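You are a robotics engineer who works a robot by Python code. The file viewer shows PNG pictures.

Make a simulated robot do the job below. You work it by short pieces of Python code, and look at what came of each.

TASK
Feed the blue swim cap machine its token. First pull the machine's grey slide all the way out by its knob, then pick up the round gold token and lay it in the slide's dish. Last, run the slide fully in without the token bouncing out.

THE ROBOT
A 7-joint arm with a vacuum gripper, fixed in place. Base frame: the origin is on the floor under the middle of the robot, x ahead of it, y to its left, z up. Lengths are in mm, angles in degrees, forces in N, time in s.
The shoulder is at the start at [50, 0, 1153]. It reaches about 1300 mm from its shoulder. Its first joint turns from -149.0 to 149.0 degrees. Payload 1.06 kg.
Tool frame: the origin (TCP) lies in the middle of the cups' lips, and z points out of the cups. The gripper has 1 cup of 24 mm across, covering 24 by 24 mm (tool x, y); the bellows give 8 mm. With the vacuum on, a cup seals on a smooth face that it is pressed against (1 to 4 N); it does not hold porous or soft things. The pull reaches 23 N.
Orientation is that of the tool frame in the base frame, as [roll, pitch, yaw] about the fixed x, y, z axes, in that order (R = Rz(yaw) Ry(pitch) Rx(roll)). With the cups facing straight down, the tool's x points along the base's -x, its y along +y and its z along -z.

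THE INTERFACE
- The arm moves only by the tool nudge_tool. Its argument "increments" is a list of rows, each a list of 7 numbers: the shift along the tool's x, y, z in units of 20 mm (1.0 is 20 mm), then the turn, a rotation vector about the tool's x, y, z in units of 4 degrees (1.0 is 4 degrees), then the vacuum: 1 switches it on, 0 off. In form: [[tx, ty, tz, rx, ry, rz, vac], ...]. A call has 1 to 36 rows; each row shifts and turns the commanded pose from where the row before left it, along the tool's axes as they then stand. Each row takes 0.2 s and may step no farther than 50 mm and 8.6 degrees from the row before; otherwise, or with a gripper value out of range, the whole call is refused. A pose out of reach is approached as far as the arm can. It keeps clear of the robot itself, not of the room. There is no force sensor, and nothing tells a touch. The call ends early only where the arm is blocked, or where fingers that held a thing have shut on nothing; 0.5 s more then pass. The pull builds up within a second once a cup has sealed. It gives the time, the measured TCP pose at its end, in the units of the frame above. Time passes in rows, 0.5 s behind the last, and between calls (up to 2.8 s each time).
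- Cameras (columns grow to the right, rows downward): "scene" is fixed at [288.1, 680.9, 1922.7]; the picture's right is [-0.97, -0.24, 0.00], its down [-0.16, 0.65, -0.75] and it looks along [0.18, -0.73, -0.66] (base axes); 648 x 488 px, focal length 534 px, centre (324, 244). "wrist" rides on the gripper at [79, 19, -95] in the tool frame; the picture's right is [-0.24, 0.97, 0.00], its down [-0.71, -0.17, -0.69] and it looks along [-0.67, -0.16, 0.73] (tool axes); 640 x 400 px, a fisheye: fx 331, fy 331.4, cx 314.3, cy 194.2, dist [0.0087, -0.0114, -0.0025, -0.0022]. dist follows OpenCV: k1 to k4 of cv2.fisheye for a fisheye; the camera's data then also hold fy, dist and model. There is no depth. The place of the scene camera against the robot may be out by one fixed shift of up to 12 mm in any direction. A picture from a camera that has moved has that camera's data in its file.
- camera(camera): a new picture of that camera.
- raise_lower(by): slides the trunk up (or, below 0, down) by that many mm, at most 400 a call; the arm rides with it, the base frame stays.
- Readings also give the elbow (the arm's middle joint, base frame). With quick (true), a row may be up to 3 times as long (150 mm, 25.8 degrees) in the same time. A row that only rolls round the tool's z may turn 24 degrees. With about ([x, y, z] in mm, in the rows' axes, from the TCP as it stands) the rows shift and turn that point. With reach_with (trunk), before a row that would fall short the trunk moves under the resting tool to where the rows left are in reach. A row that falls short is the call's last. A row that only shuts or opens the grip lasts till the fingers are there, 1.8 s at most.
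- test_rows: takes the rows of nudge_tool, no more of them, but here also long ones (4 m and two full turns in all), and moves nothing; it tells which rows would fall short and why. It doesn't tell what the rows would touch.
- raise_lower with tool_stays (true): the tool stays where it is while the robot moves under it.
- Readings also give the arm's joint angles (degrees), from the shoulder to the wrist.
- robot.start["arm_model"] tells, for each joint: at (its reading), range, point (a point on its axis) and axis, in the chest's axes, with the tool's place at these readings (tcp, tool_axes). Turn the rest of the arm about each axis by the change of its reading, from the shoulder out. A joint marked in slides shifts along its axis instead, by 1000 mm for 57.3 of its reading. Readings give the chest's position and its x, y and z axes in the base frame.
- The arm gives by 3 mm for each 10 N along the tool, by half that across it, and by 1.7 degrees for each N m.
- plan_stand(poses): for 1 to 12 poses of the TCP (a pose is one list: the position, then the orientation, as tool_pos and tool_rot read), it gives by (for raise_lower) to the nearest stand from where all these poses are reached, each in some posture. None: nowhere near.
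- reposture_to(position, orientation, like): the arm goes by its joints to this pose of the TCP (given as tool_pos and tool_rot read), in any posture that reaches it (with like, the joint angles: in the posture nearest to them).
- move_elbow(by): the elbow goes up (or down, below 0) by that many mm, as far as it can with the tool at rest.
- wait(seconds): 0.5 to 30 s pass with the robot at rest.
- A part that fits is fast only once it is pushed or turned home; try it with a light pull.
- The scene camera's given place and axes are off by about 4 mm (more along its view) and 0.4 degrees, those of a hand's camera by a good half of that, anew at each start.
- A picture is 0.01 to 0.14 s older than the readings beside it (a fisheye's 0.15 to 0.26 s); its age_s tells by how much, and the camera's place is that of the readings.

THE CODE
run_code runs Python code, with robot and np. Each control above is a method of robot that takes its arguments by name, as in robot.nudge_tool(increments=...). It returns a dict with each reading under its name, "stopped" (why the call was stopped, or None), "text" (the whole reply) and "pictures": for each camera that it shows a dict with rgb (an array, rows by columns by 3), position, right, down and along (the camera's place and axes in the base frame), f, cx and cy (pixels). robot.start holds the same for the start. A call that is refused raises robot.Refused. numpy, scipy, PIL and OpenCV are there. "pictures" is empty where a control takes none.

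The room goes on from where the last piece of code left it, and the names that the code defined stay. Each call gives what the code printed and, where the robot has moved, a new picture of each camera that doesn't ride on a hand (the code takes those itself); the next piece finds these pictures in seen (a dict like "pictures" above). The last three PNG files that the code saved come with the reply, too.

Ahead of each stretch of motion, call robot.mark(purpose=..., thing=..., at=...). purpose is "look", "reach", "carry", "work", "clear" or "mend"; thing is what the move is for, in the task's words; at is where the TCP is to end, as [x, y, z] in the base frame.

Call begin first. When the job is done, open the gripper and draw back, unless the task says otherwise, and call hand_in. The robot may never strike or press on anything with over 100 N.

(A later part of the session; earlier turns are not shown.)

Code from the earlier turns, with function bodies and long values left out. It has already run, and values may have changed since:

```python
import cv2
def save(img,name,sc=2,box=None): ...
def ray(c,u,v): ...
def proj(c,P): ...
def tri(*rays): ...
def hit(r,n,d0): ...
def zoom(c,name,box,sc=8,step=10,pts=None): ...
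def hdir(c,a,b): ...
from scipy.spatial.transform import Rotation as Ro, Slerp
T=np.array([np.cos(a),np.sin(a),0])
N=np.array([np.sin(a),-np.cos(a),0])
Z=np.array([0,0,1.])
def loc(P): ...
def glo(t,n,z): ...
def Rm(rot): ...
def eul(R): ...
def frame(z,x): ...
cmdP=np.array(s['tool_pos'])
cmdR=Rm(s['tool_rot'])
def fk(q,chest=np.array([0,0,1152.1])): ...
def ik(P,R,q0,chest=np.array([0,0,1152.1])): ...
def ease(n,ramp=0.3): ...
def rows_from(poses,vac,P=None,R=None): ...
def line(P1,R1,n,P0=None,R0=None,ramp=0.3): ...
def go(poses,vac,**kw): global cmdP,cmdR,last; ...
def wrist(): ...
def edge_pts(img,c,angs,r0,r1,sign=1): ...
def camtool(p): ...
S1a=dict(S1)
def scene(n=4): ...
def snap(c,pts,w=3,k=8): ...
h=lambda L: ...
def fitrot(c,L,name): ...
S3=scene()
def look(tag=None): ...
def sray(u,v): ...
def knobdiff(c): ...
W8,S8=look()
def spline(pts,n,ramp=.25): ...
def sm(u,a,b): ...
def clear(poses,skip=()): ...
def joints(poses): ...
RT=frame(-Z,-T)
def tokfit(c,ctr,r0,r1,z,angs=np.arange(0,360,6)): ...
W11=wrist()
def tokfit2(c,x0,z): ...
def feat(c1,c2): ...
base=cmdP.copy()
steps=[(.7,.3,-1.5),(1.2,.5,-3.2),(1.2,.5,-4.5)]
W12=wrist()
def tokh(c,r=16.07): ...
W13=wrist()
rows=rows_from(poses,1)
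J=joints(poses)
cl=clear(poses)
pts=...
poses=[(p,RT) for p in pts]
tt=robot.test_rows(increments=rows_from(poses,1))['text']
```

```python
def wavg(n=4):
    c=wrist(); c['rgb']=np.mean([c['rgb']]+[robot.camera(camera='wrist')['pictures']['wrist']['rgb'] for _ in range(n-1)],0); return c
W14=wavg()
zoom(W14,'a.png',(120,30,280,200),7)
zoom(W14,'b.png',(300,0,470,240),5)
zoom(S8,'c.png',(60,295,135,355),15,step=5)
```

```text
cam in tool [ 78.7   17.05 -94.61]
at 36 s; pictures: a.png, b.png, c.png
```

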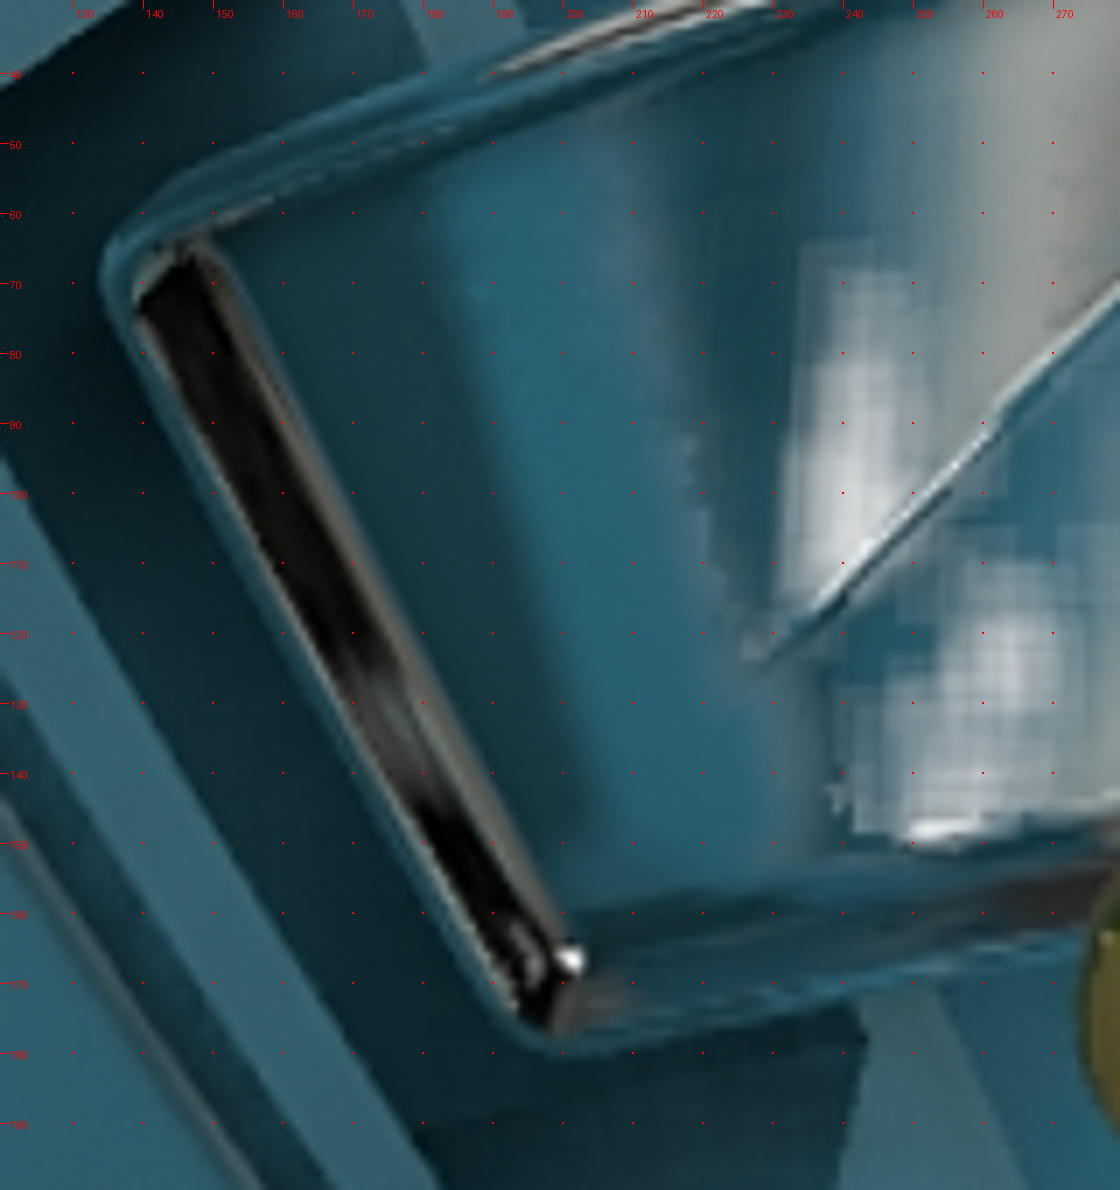

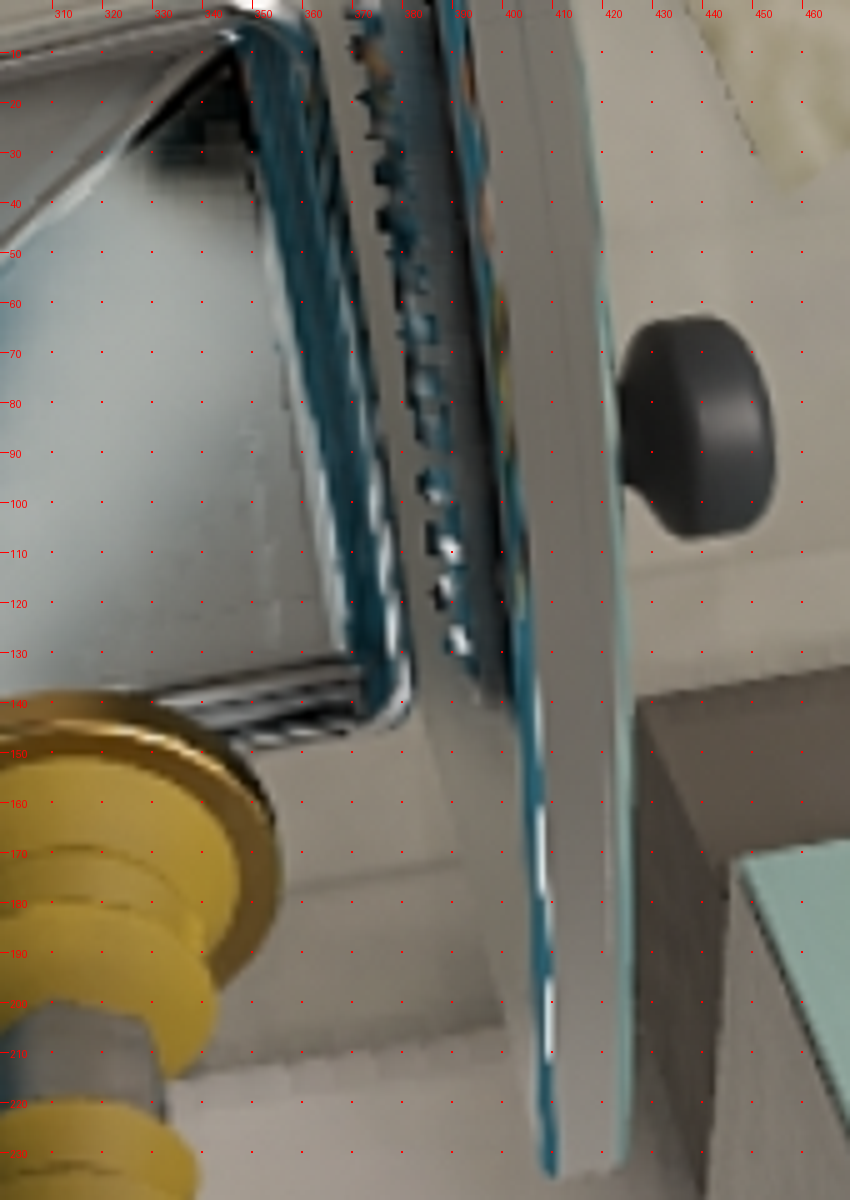

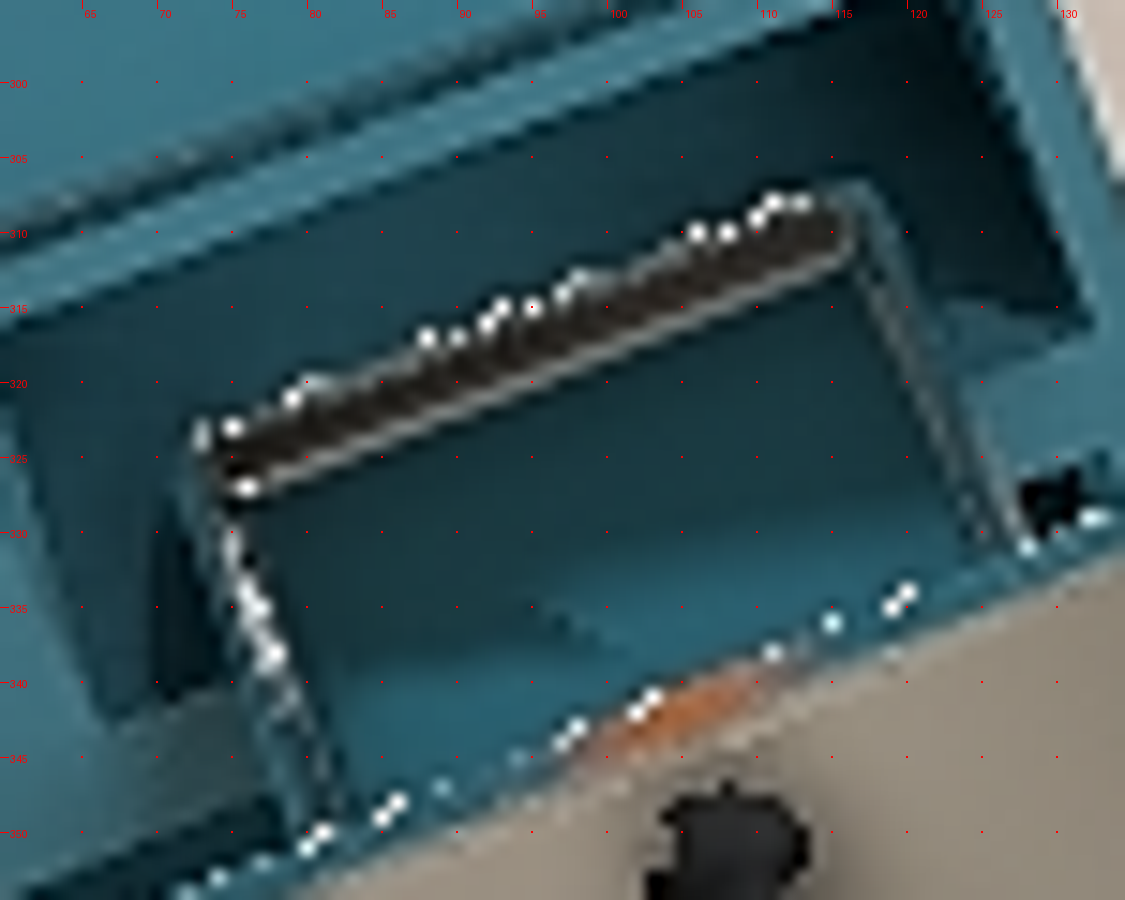

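```python
for k,(a_,b_) in {'floor far':((76.8,327.8),(200.5,160.5)),'floor near':((115.8,312.8),(151,65)),'glint':((76,327),(201,166.5)),'rim far':((71.7,323.2),(196,179)),'rim near':((117.8,306.7),(134.7,65)),'open TR':((123.5,292.3),(101.3,57.5)),'open TL':((54.5,318.5),(226.3,259.5)),'open BR':((132.3,316.5),(170,10)),'open BL':((66.5,343),(243.3,178.5)),'plateTL':((69,358),(424.5,232))}.items():
    P,e=tri(sray(*a_),ray(W14,*b_)); print(k,loc(P),np.array(e))
for z in (1022,1026,1030,1034):
    print(z,[loc(hit(ray(W14,*p),Z,z))[:2] for p in [(200.5,160.5),(151,65),(367,130.5),(347,9)]])
for z in (1036,1040,1044):
    print('rim',z,[loc(hit(ray(W14,*p),Z,z))[:2] for p in [(230,173.7),(180,39),(360,147.5),(160,118),(375,75)]])
print('plate top',[loc(hit(ray(W14,*p),Z,1102)) for p in [(407,230),(425,230),(399,100),(423.5,100)]])
print('knob',loc(hit(ray(W14,455,87),Z,1059.5)),loc(hit(ray(W14,438.5,85),Z,1059.5)))
print('cap',[loc(hit(ray(W14,*p),Z,1186)) for p in [(98,351),(98,358)]])
```

```text
floor far [ 748.63  627.53 1026.22] [0.18 0.18]
floor near [ 666.77  625.85 1027.7 ] [1.24 1.24]
glint [ 749.43  625.34 1032.28] [0.41 0.41]
rim far [ 753.66  629.71 1041.71] [0.77 0.77]
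rim near [ 658.97  625.95 1043.41] [1.86 1.86]
open TR [ 639.33  599.89 1101.84] [1.66 1.66]
open TL [ 776.24  603.17 1098.6 ] [0.16 0.16]
open BR [ 639.05  602.43 1020.79] [1.37 1.37]
open BL [ 777.43  604.39 1019.72] [0.66 0.66]
plateTL [ 772.64  484.64 1102.86] [0.32 0.32]
1022 [array([751.16, 629.92]), array([669.03, 630.24]), array([755.47, 504.85]), array([670.47, 502.88])]
1026 [array([748.62, 627.48]), array([668.2 , 627.79]), array([752.84, 505.  ]), array([669.6 , 503.08])]
1030 [array([746.08, 625.04]), array([667.36, 625.34]), array([750.22, 505.16]), array([668.74, 503.28])]
1034 [array([743.54, 622.6 ]), array([666.53, 622.9 ]), array([747.59, 505.31]), array([667.87, 503.47])]
rim 1036 [array([758.96, 605.1 ]), array([657.85, 596.88]), array([758.53, 511.84]), array([701.99, 633.76]), array([709.08, 495.09])]
rim 1040 [array([756.05, 603.02]), array([657.2 , 594.99]), array([755.63, 511.85]), array([700.35, 631.04]), array([707.28, 495.47])]
rim 1044 [array([753.13, 600.95]), array([656.55, 593.1 ]), array([752.73, 511.86]), array([698.72, 628.32]), array([705.48, 495.86])]
plate top [array([ 769.69,  494.42, 1102.  ]), array([ 772.5,  484.3, 1102. ]), array([ 691.57,  493.67, 1102.  ]), array([ 693.31,  483.88, 1102.  ])]
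knob [ 712.49  454.85 1059.5 ] [ 709.92  464.29 1059.5 ]
cap [array([ 712.54,  612.86, 1186.  ]), array([ 721.51,  622.41, 1186.  ])]
at 36 s; pictures: none, as the robot has not moved
```

```python
zs=[1117,1108,1094,1079,1065,1053,1044,1038.5,1035,1033,1032]
poses=[(glo(706,528+3*sm(i+1,0,6),z),RT) for i,z in enumerate(zs)]
robot.mark(purpose='carry',thing='the round gold token',at=[float(x) for x in poses[-1][0]])
go(poses,1)
W15=wavg(); print(loc(W15['position']),'lag',W15['position'][2]-cmdP[2]-94.8); save(W15['rgb'],'w.png')
zoom(W15,'a.png',(255,100,375,290),5)
S15=scene(); zoom(S15,'c.png',(0,200,190,400),5)
```

```text
t: 37.9
tool_pos: [874.7, 127.6, 1032.9]
tool_rot: [179.9, 0.1, -134.6]
joint angles: [-8.8, 95.0, 10.5, 10.1, 0.2, -95.0, -36.6]
elbow: [778.5, 112.1, 1218.5]
joints allow a turn about the tool's z of: [200.0, -130.0]
trunk travel left (down, up): [-648.0, 62.0]
chest position: [1.3, -0.7, 1151.9]
chest axes: [[1.0, 0.0, 0.0], [0.0, 1.0, -0.0001], [0.0, 0.0001, 1.0]]
stopped None cmd [ 706.  531. 1032.] meas [ 705.96  531.98 1032.9 ] rot err [-0.1 -0.1 -0.1]
cam in tool [ 78.    16.2  -95.81]
[ 627.76  516.09 1128.6 ] lag 1.799999999999912
at 38 s; pictures: scene, w.png, a.png, c.png
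```

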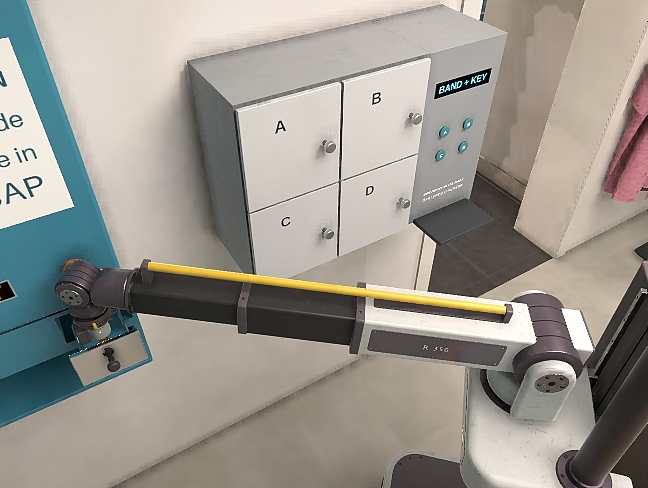

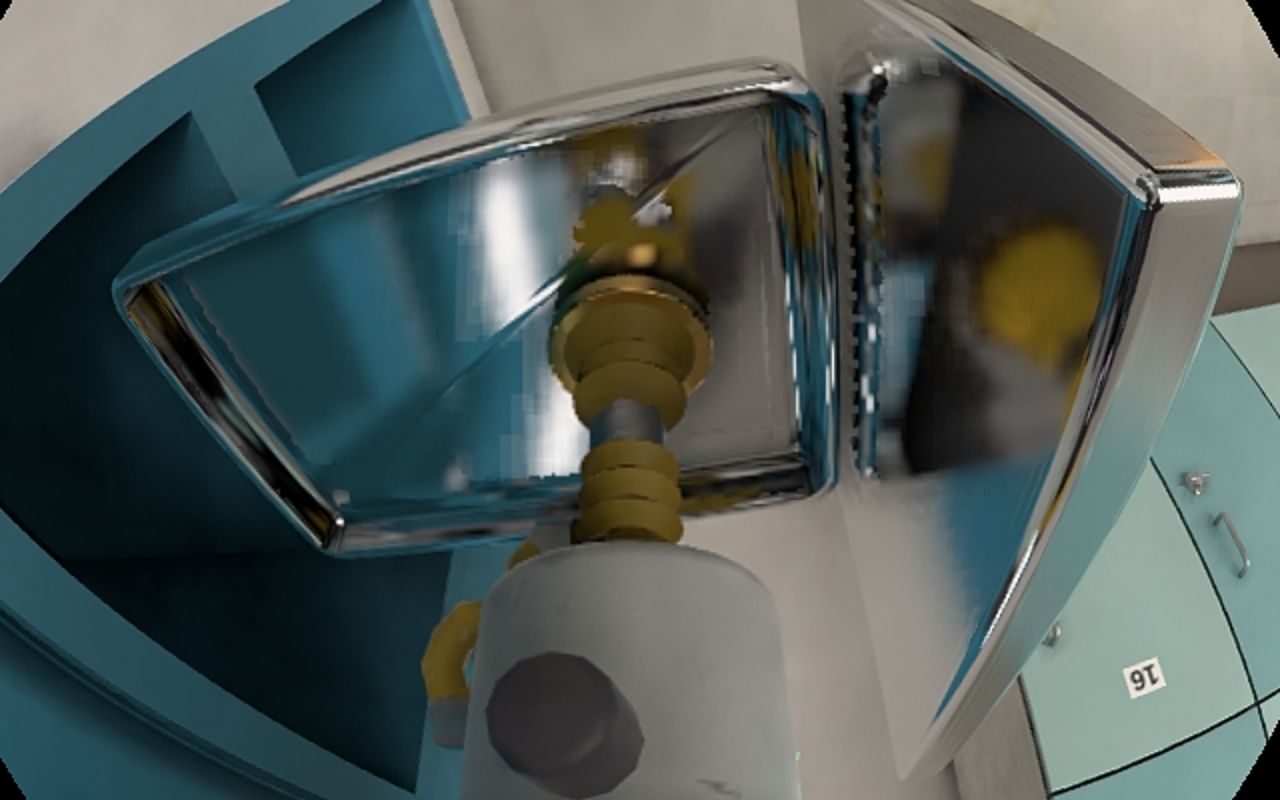

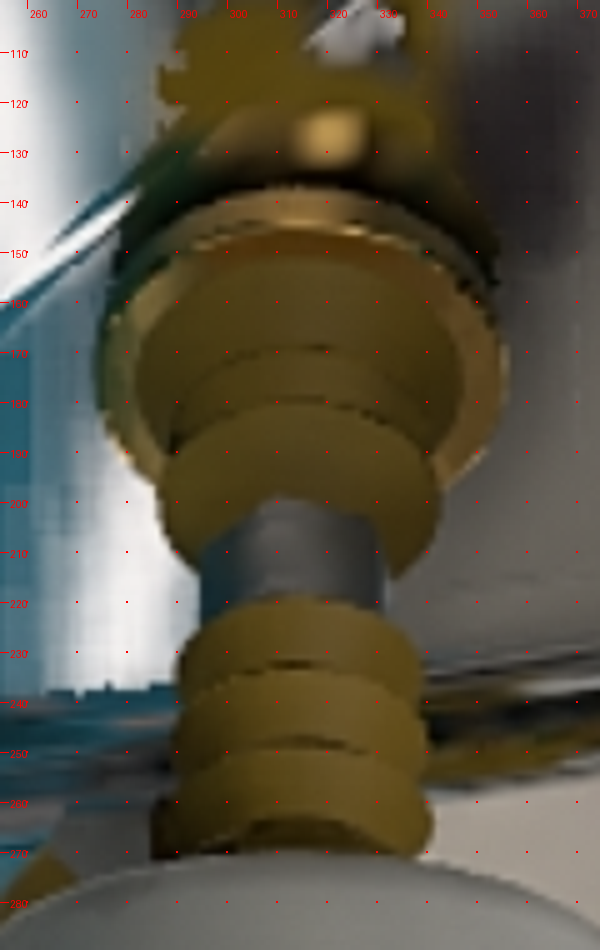

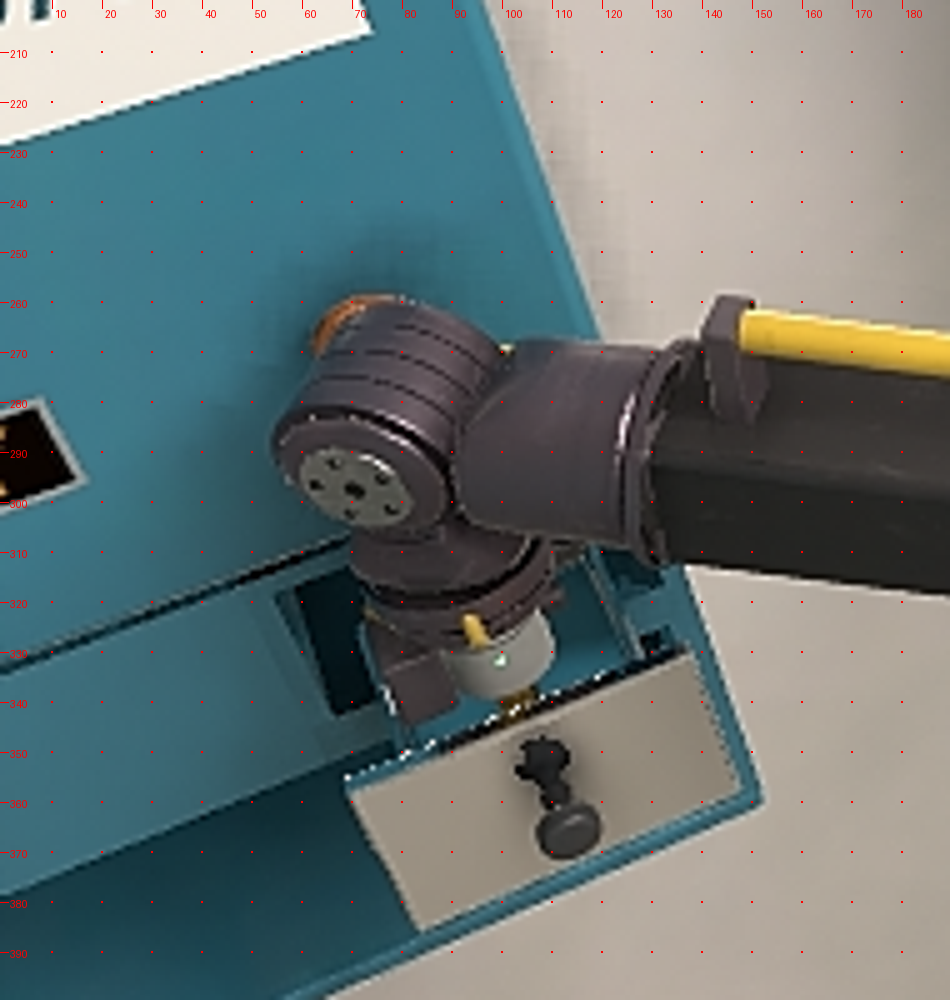

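```python
for k,(a_,b_,c_) in {'floor far':((76.8,327.8),(200.5,160.5),(169,255)),'glint':((76,327),(201,166.5),(170,260.5)),'open BL':((66.5,343),(243.3,178.5),(225.5,276.5)),'open BR':((132.3,316.5),(170,10),(95,55.5))}.items():
    P,e=tri(ray(W15,*c_),ray(W14,*b_)); P2,e2=tri(ray(W15,*c_),sray(*a_)); print(k,loc(P),np.array(e),loc(P2),np.array(e2))
P,e=tri(ray(W15,397,226),ray(W14,367,130.5)); print(loc(P),e)
zoom(W15,'a.png',(50,100,230,290),5)
```

```text
floor far [ 747.35  627.14 1027.34] [0.64 0.64] [ 748.76  629.03 1025.53] [0.4 0.4]
glint [ 752.53  629.55 1027.26] [0.88 0.88] [ 749.46  627.89 1029.29] [0.04 0.04]
open BL [ 770.63  601.38 1028.88] [0.84 0.84] [ 777.16  604.62 1022.2 ] [2.48 2.48]
open BR [ 638.72  602.54 1021.65] [1.62 1.62] [ 637.55  607.98 1014.8 ] [0.22 0.22]
[ 754.11  504.59 1023.99] [0.34182967046389945, 0.34182967046381973]
at 38 s; pictures: a.png
```

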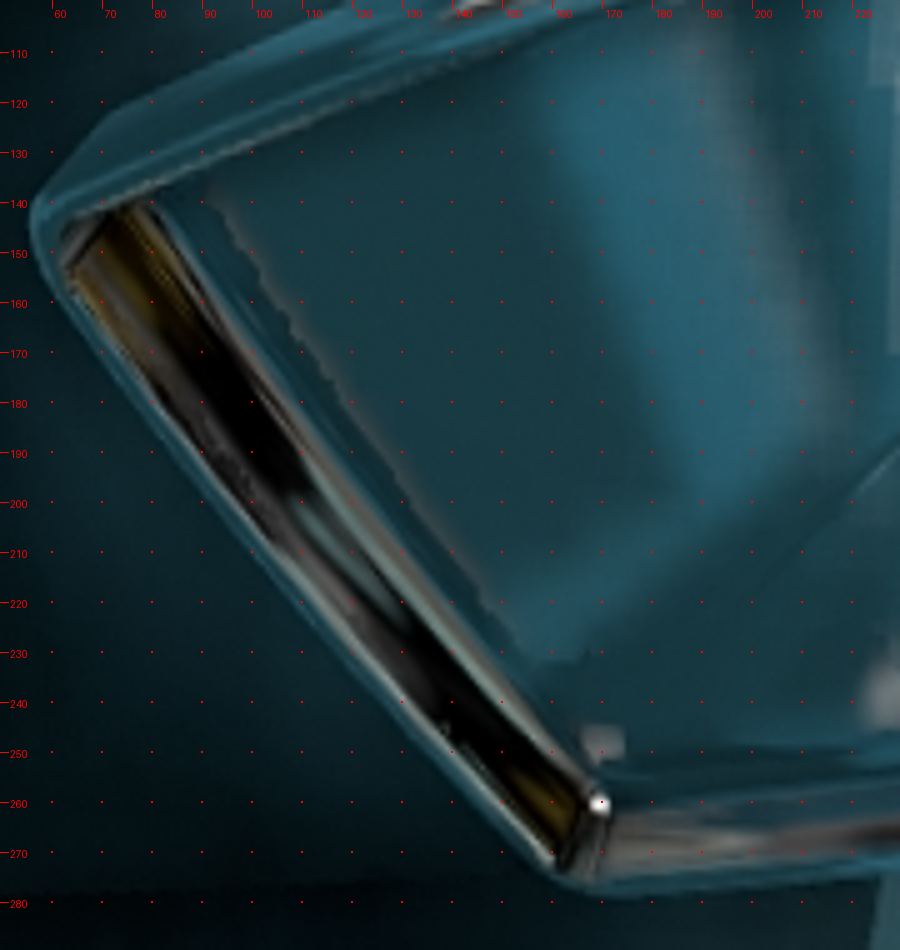

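```python
b=cmdP.copy()
robot.mark(purpose='carry',thing='the round gold token',at=[float(x) for x in b-2.5*Z])
go([(b-1.5*Z,RT),(b-2.5*Z,RT)],1)
W16=wavg(); print('lag',W16['position'][2]-cmdP[2]-94.8); zoom(W16,'a.png',(255,100,375,290),5)
PU=glo(706,527,1115)
robot.mark(purpose='clear',thing='the round gold token',at=[float(x) for x in PU])
b=cmdP.copy()
go([(b,RT),(b,RT),(b+1*Z,RT)]+line(PU,RT,8,P0=b+1*Z,ramp=.45),0)
W17=wavg(); save(W17['rgb'],'w.png')
S17=scene(); zoom(S17,'c.png',(40,280,180,420),7)
```

```text
t: 38.4
tool_pos: [875.8, 127.7, 1033.2]
tool_rot: [179.9, 0.1, -134.6]
joint angles: [-8.8, 94.9, 10.5, 10.1, 0.1, -94.9, -36.6]
elbow: [778.5, 112.1, 1218.5]
joints allow a turn about the tool's z of: [200.0, -130.0]
trunk travel left (down, up): [-648.0, 62.0]
chest position: [1.0, -0.8, 1152.0]
chest axes: [[1.0, 0.0, 0.0002], [0.0, 1.0, 0.0], [-0.0002, 0.0, 1.0]]
stopped None cmd [ 706.   531.  1029.5] meas [ 706.8   532.69 1033.2 ] rot err [-0.1 -0.1 -0.1]
cam in tool [ 78.49  17.54 -95.11]
lag 3.9000000000000483
t: 41.5
tool_pos: [874.3, 130.9, 1115.1]
tool_rot: [180.0, 0.1, -134.6]
joint angles: [-9.0, 100.6, 10.8, 10.3, 0.1, -100.5, -36.3]
elbow: [778.1, 114.9, 1290.0]
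joints allow a turn about the tool's z of: [200.0, -130.0]
trunk travel left (down, up): [-648.0, 62.0]
chest position: [1.4, -0.7, 1151.9]
chest axes: [[1.0, 0.0, -0.0001], [0.0, 1.0, -0.0001], [0.0001, 0.0001, 1.0]]
stopped None cmd [ 706.  527. 1115.] meas [ 708.02  529.38 1115.1 ] rot err [-0.  -0.1 -0.1]
cam in tool [ 79.11  19.43 -95.84]
at 41 s; pictures: scene, a.png, w.png, c.png
```

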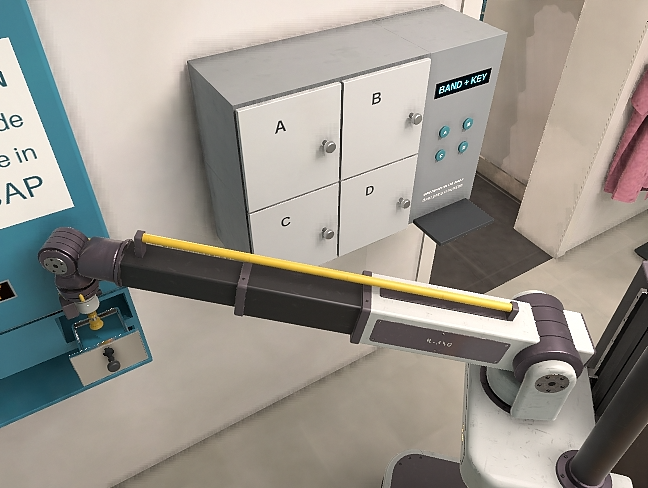

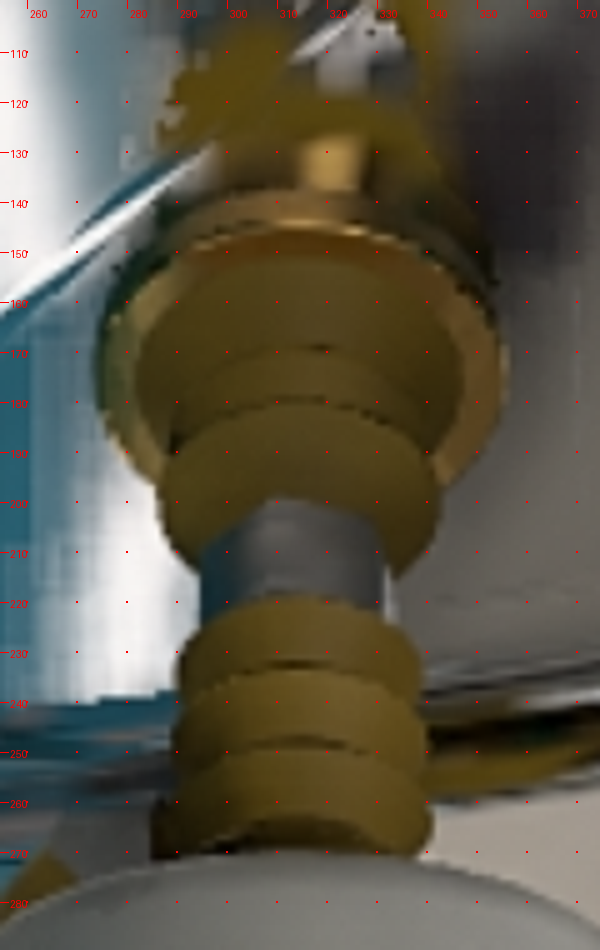

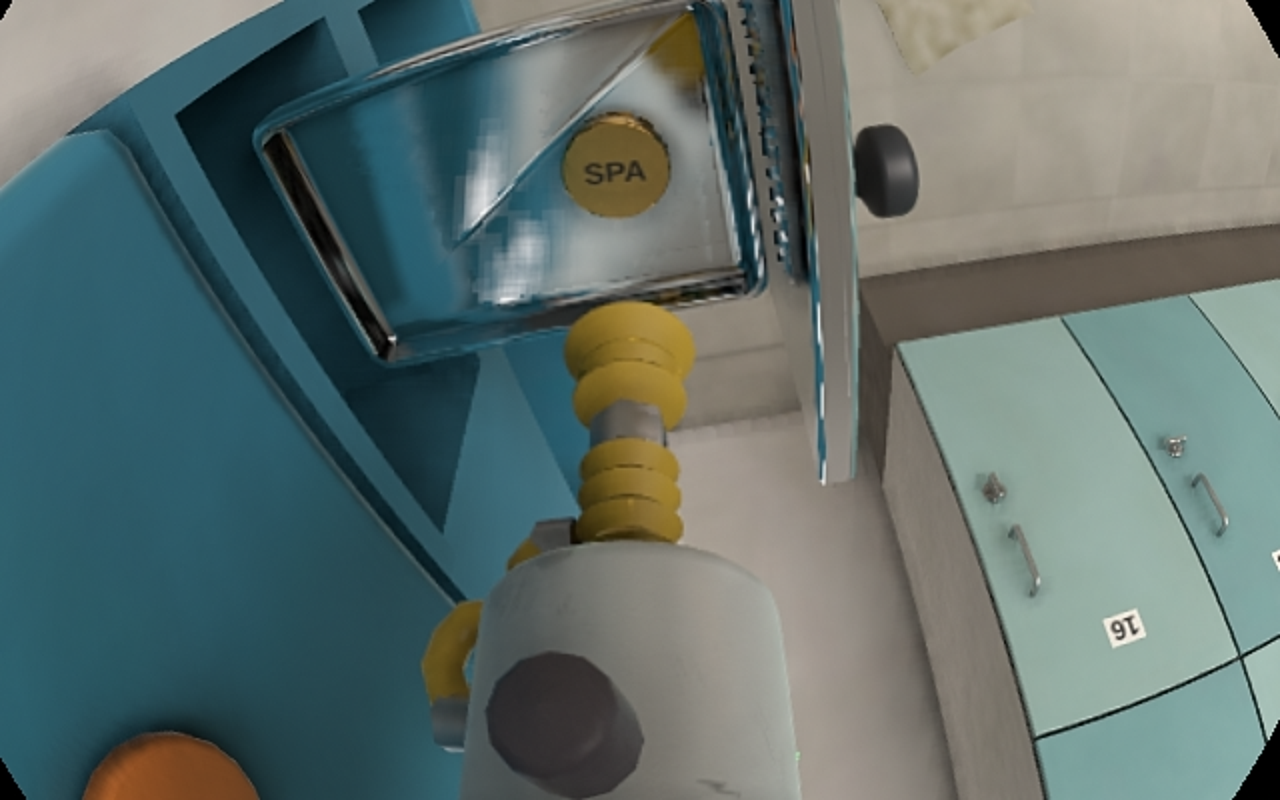

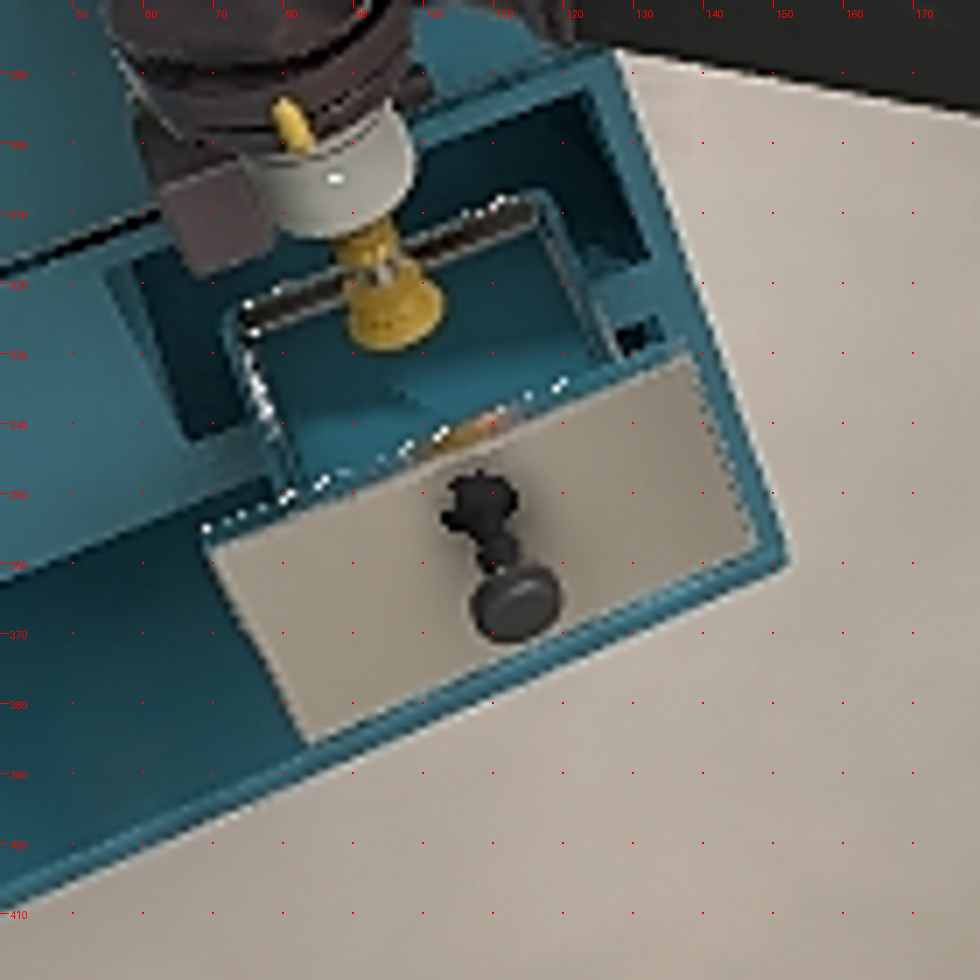

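```python
RP=Ro.from_euler('z',-0.4,degrees=True).as_matrix()@frame(N,-T)
pts,u=spline([cmdP,glo(706,510,1131),glo(706,478,1135),glo(706,442,1114),glo(706.5,427,1082),glo(706.7,433,1060)],17,.25)
sl3=Slerp([0,1],Ro.from_matrix([cmdR,RP])); e=ease(17,.3)
poses=[(p,sl3(min(1,x)).as_matrix()) for p,x in zip(pts,e)]
rows=rows_from(poses,0); mx=np.max([np.linalg.norm(r[3:6])*4 for r in rows]); print(mx)
cl=clear(poses); print(cl); tt=robot.test_rows(increments=rows)['text']; print(tt); print(joints(poses)[[0,8,-1]])
if 'every row is in reach' in tt and mx<8.6 and min(v[0] for v in cl.values())>=17:
    robot.mark(purpose='reach',thing="the slide's knob",at=[float(x) for x in glo(706.7,455,1060)])
    go(poses,0)
    W18=wavg(); save(W18['rgb'],'w.png'); print(loc(W18['position']))
    zoom(W18,'a.png',(265,90,365,200),8)
    S18=scene(); zoom(S18,'c.png',(40,280,180,420),7)
```

```text
6.770262297676905
{'locker': (265, 0, (79, 19, -100)), 'shelf': (780, 16, (79, 19, -100)), 'machine': (25, 0, (0, 0, -193)), 'plate': (25, 1, (0, 0, -10)), 'knob': (19, 16, (0, 0, -10)), 'k0': (450, 0, (79, 19, -100)), 'k1': (684, 0, (79, 19, -100)), 'k2': (460, 0, (79, 19, -100)), 'k3': (691, 0, (79, 19, -100))}
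every row is in reach
[[ 706.    525.64 1116.6    -9.36  100.75   20.83   -0.86 -100.15  -36.09]
 [ 705.94  452.68 1123.69  -23.21   97.82   14.42  -44.93  -79.36  -20.73]
 [ 706.7   433.   1060.    -28.41   82.52   13.14  -92.21  -73.66    7.79]]
t: 45.2
tool_pos: [805.9, 197.4, 1060.6]
tool_rot: [-90.0, 0.2, -135.0]
joint angles: [-28.3, 82.5, 6.8, 6.4, -92.2, -73.5, 8.0]
elbow: [580.0, 289.7, 1074.5]
joints allow a turn about the tool's z of: [160.0, -180.0]
trunk travel left (down, up): [-648.0, 62.0]
chest position: [1.4, -0.7, 1151.9]
chest axes: [[1.0, 0.0, -0.0001], [0.0, 1.0, -0.0001], [0.0001, 0.0001, 1.0]]
stopped None cmd [ 706.7  433.  1060. ] meas [ 707.18  433.98 1060.6 ] rot err [-0.  -0.1  0.2]
cam in tool [ 78.42  19.93 -94.89]
[ 629.33  338.68 1040.4 ]
at 45 s; pictures: scene, w.png, a.png, c.png
```

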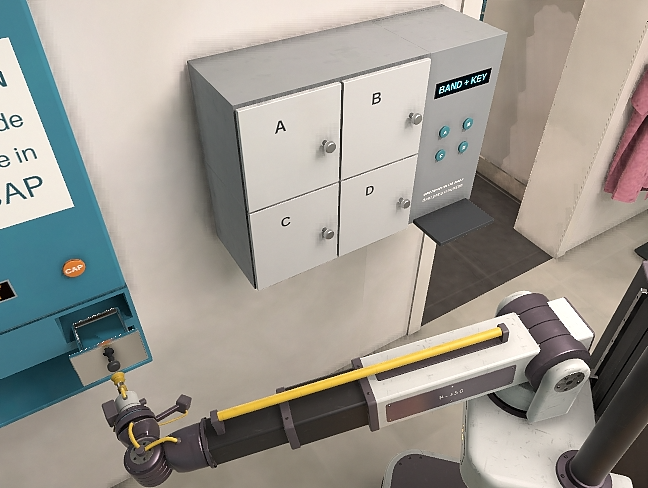

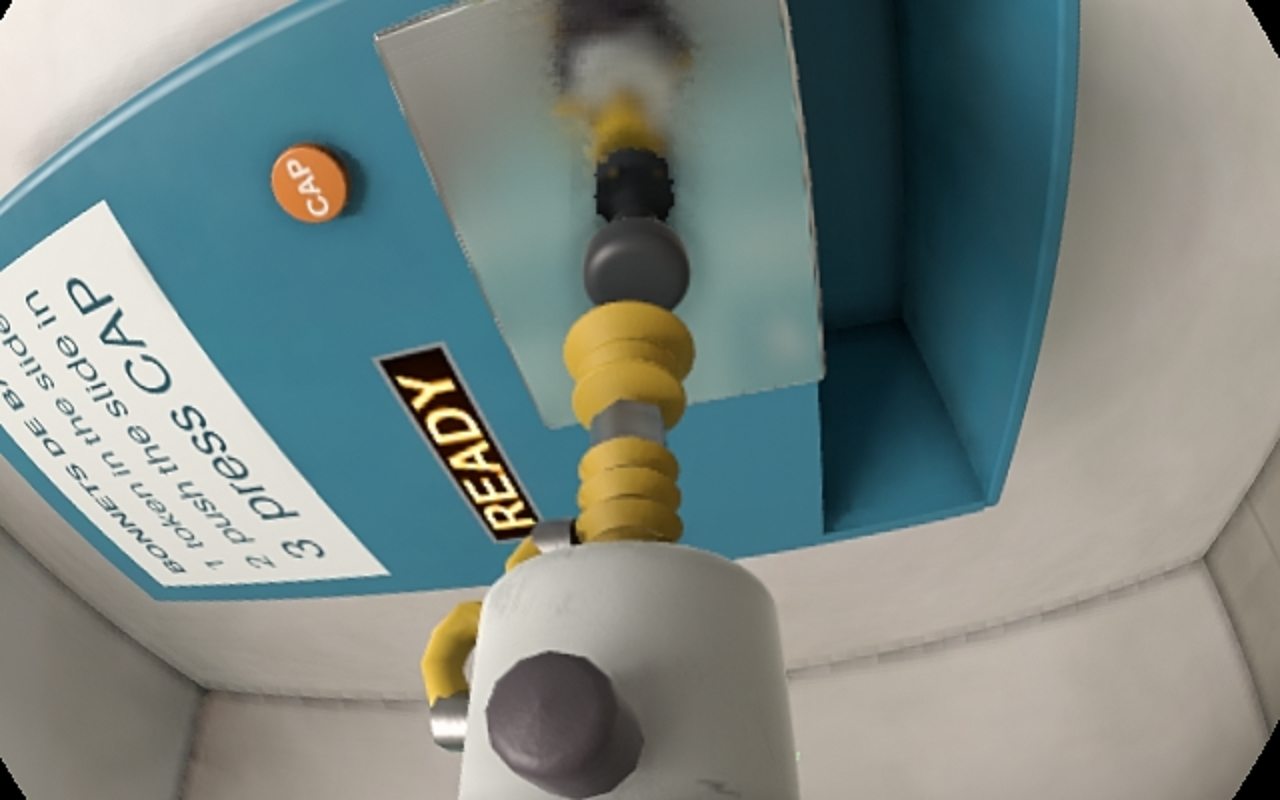

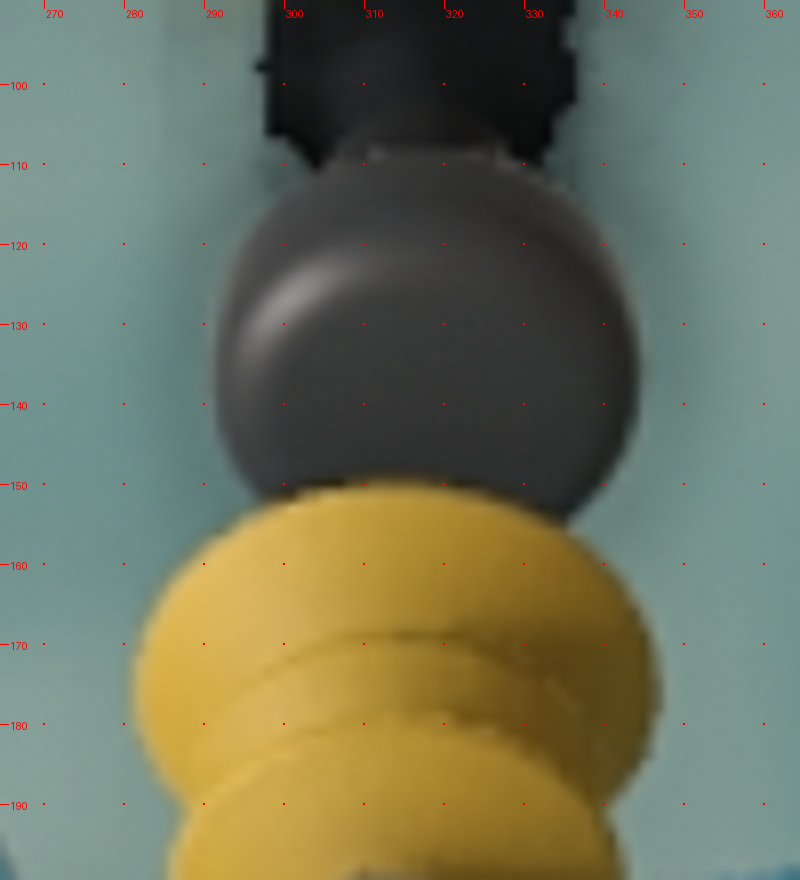

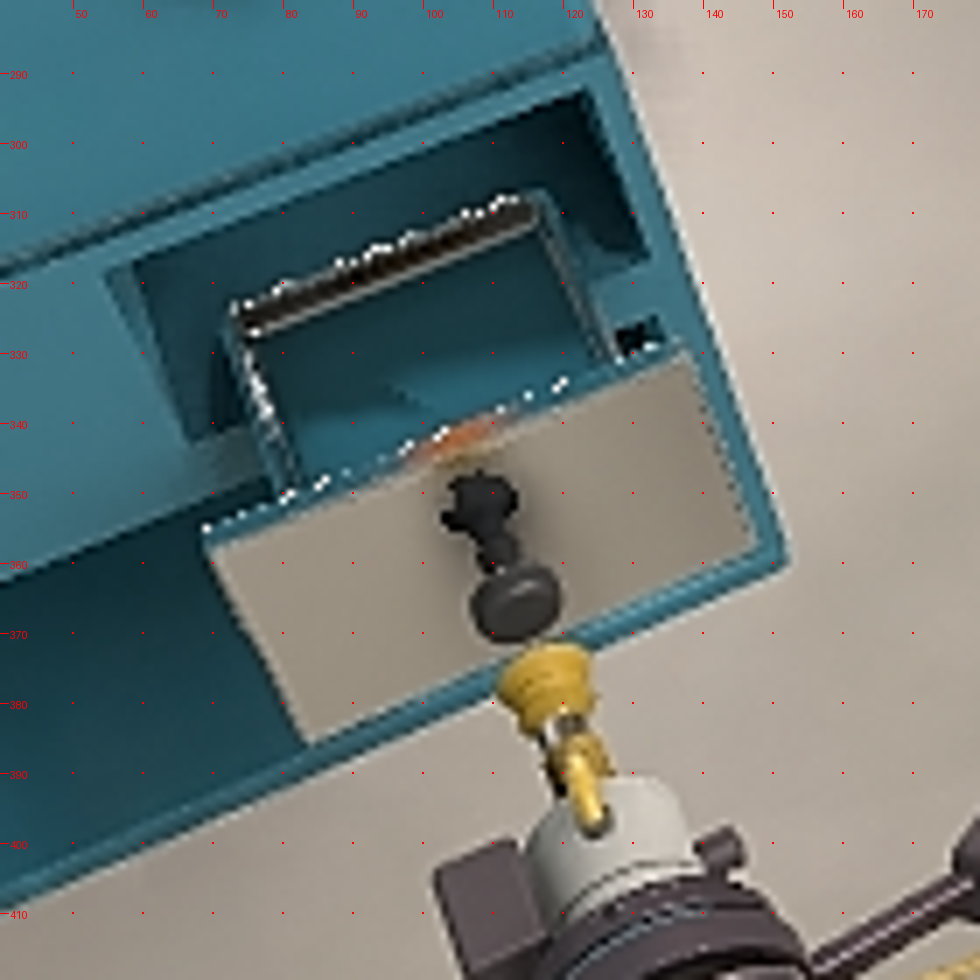

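```python
dn=np.array([2,4,5,4.5,3.5,3,3,4,6,8,9.5,10,10,10,10,10,9,8,6.5,5,4,3,2.5,2,1.5,1.5]); ns=433+np.cumsum(dn); print(ns)
poses=[(glo(706.7+.8*sm(i+1,0,5),n_,1060-1*sm(i+1,0,5)),RP) for i,n_ in enumerate(ns)]
robot.mark(purpose='work',thing='the grey slide',at=[float(x) for x in poses[-1][0]])
go(poses,0)
W19=wavg(); save(W19['rgb'],'w.png'); print(loc(W19['position']),'lag',loc(cmdP)[1]-loc(W19['position'])[1]-94.3)
S19=scene(); zoom(S19,'a.png',(45,280,145,370),8); zoom(S3,'b.png',(45,280,145,370),8)
```

```text
[435.  439.  444.  448.5 452.  455.  458.  462.  468.  476.  485.5 495.5
 505.5 515.5 525.5 535.5 544.5 552.5 559.  564.  568.  571.  573.5 575.5
 577.  578.5]
t: 50.5
tool_pos: [907.7, 99.6, 1059.7]
tool_rot: [-90.0, 0.2, -135.0]
joint angles: [-18.0, 83.0, 8.4, 8.0, -93.5, -63.3, 8.0]
elbow: [676.7, 208.8, 1073.3]
joints allow a turn about the tool's z of: [160.0, -180.0]
trunk travel left (down, up): [-648.0, 62.0]
chest position: [-0.7, -0.2, 1151.6]
chest axes: [[1.0, 0.0009, 0.0005], [-0.0009, 1.0, -0.0007], [-0.0005, 0.0007, 1.0]]
stopped None cmd [ 707.5  578.5 1059. ] meas [ 709.27  575.13 1059.7 ] rot err [-0.  -0.1  0.2]
cam in tool [ 78.97  17.52 -94.33]
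[ 630.85  480.39 1041.9 ] lag 3.805367775486971
at 51 s; pictures: scene, w.png, a.png, b.png
```

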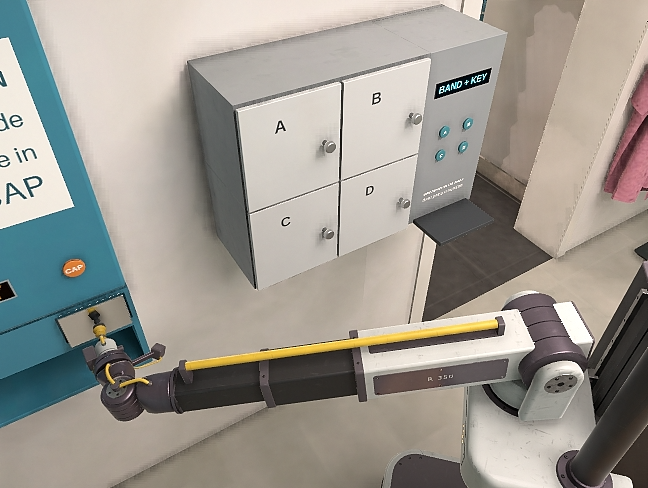

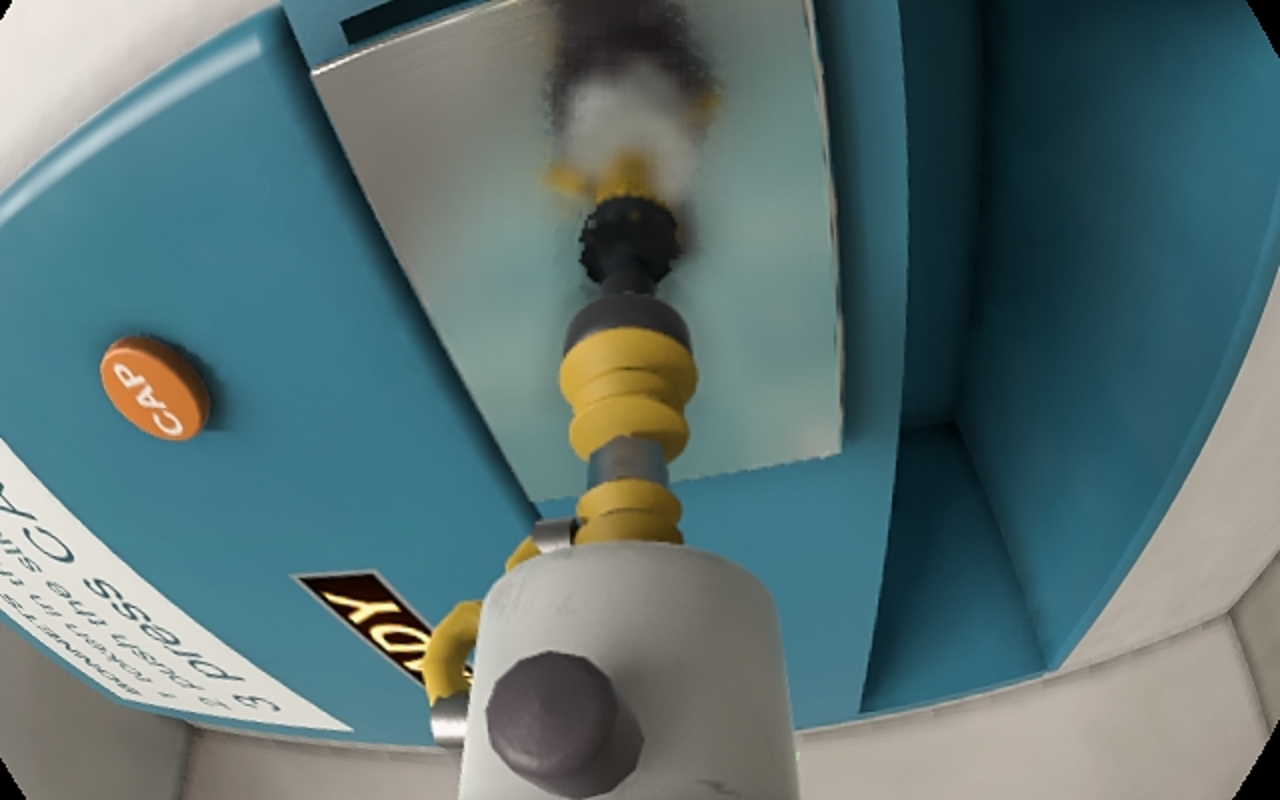

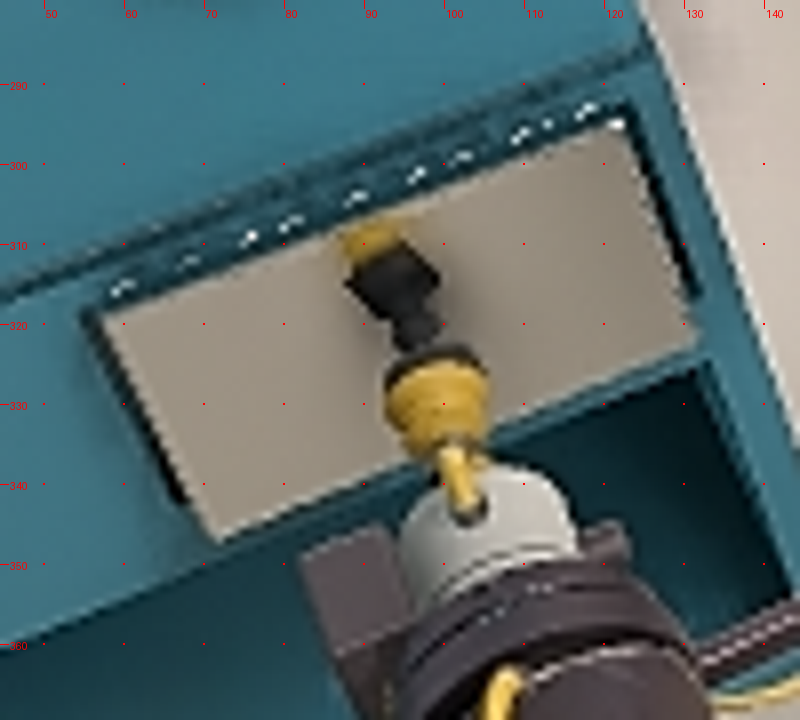

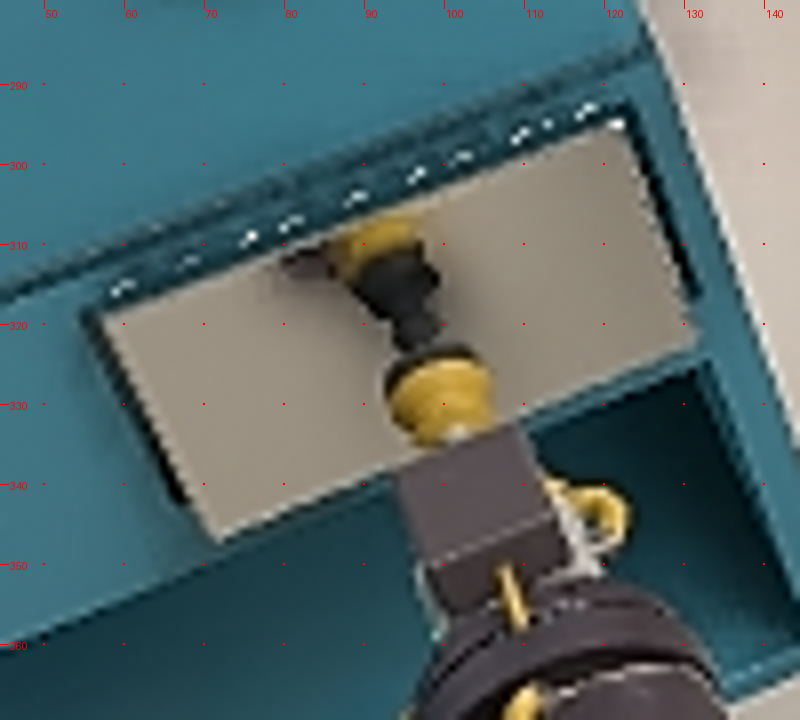

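```python
PE=glo(707.5,440,1059)
robot.mark(purpose='clear',thing='the grey slide',at=[float(x) for x in PE])
go(line(PE,RP,10,ramp=.5),0)
W20=wavg(); save(W20['rgb'],'w.png')
S20=scene(); zoom(S20,'a.png',(40,250,160,370),8)
A=np.asarray(S20['rgb'],float)[290:345,52:136].mean(2).astype(np.float32);B=np.asarray(S1a['rgb'],float)[290:345,52:136].mean(2).astype(np.float32)
print(cv2.phaseCorrelate(A,B),np.abs(A-B*A.mean()/B.mean()).mean())
```

```text
t: 52.9
tool_pos: [813.3, 193.0, 1059.4]
tool_rot: [-90.1, 0.2, -135.0]
joint angles: [-27.7, 82.5, 6.9, 6.5, -92.2, -72.9, 8.0]
elbow: [588.4, 283.7, 1074.4]
joints allow a turn about the tool's z of: [160.0, -180.0]
trunk travel left (down, up): [-648.0, 62.0]
chest position: [-0.7, -1.8, 1152.3]
chest axes: [[1.0, 0.0, 0.0], [0.0, 1.0, -0.0001], [0.0, 0.0001, 1.0]]
stopped None cmd [ 707.5  440.  1059. ] meas [ 709.26  442.34 1059.4 ] rot err [-0.1 -0.1  0.2]
cam in tool [ 77.98  17.69 -95.57]
((-0.03051175011940188, 0.011017469829884163), 0.9993215644580347) 0.9501636
at 53 s; pictures: scene, w.png, a.png
```

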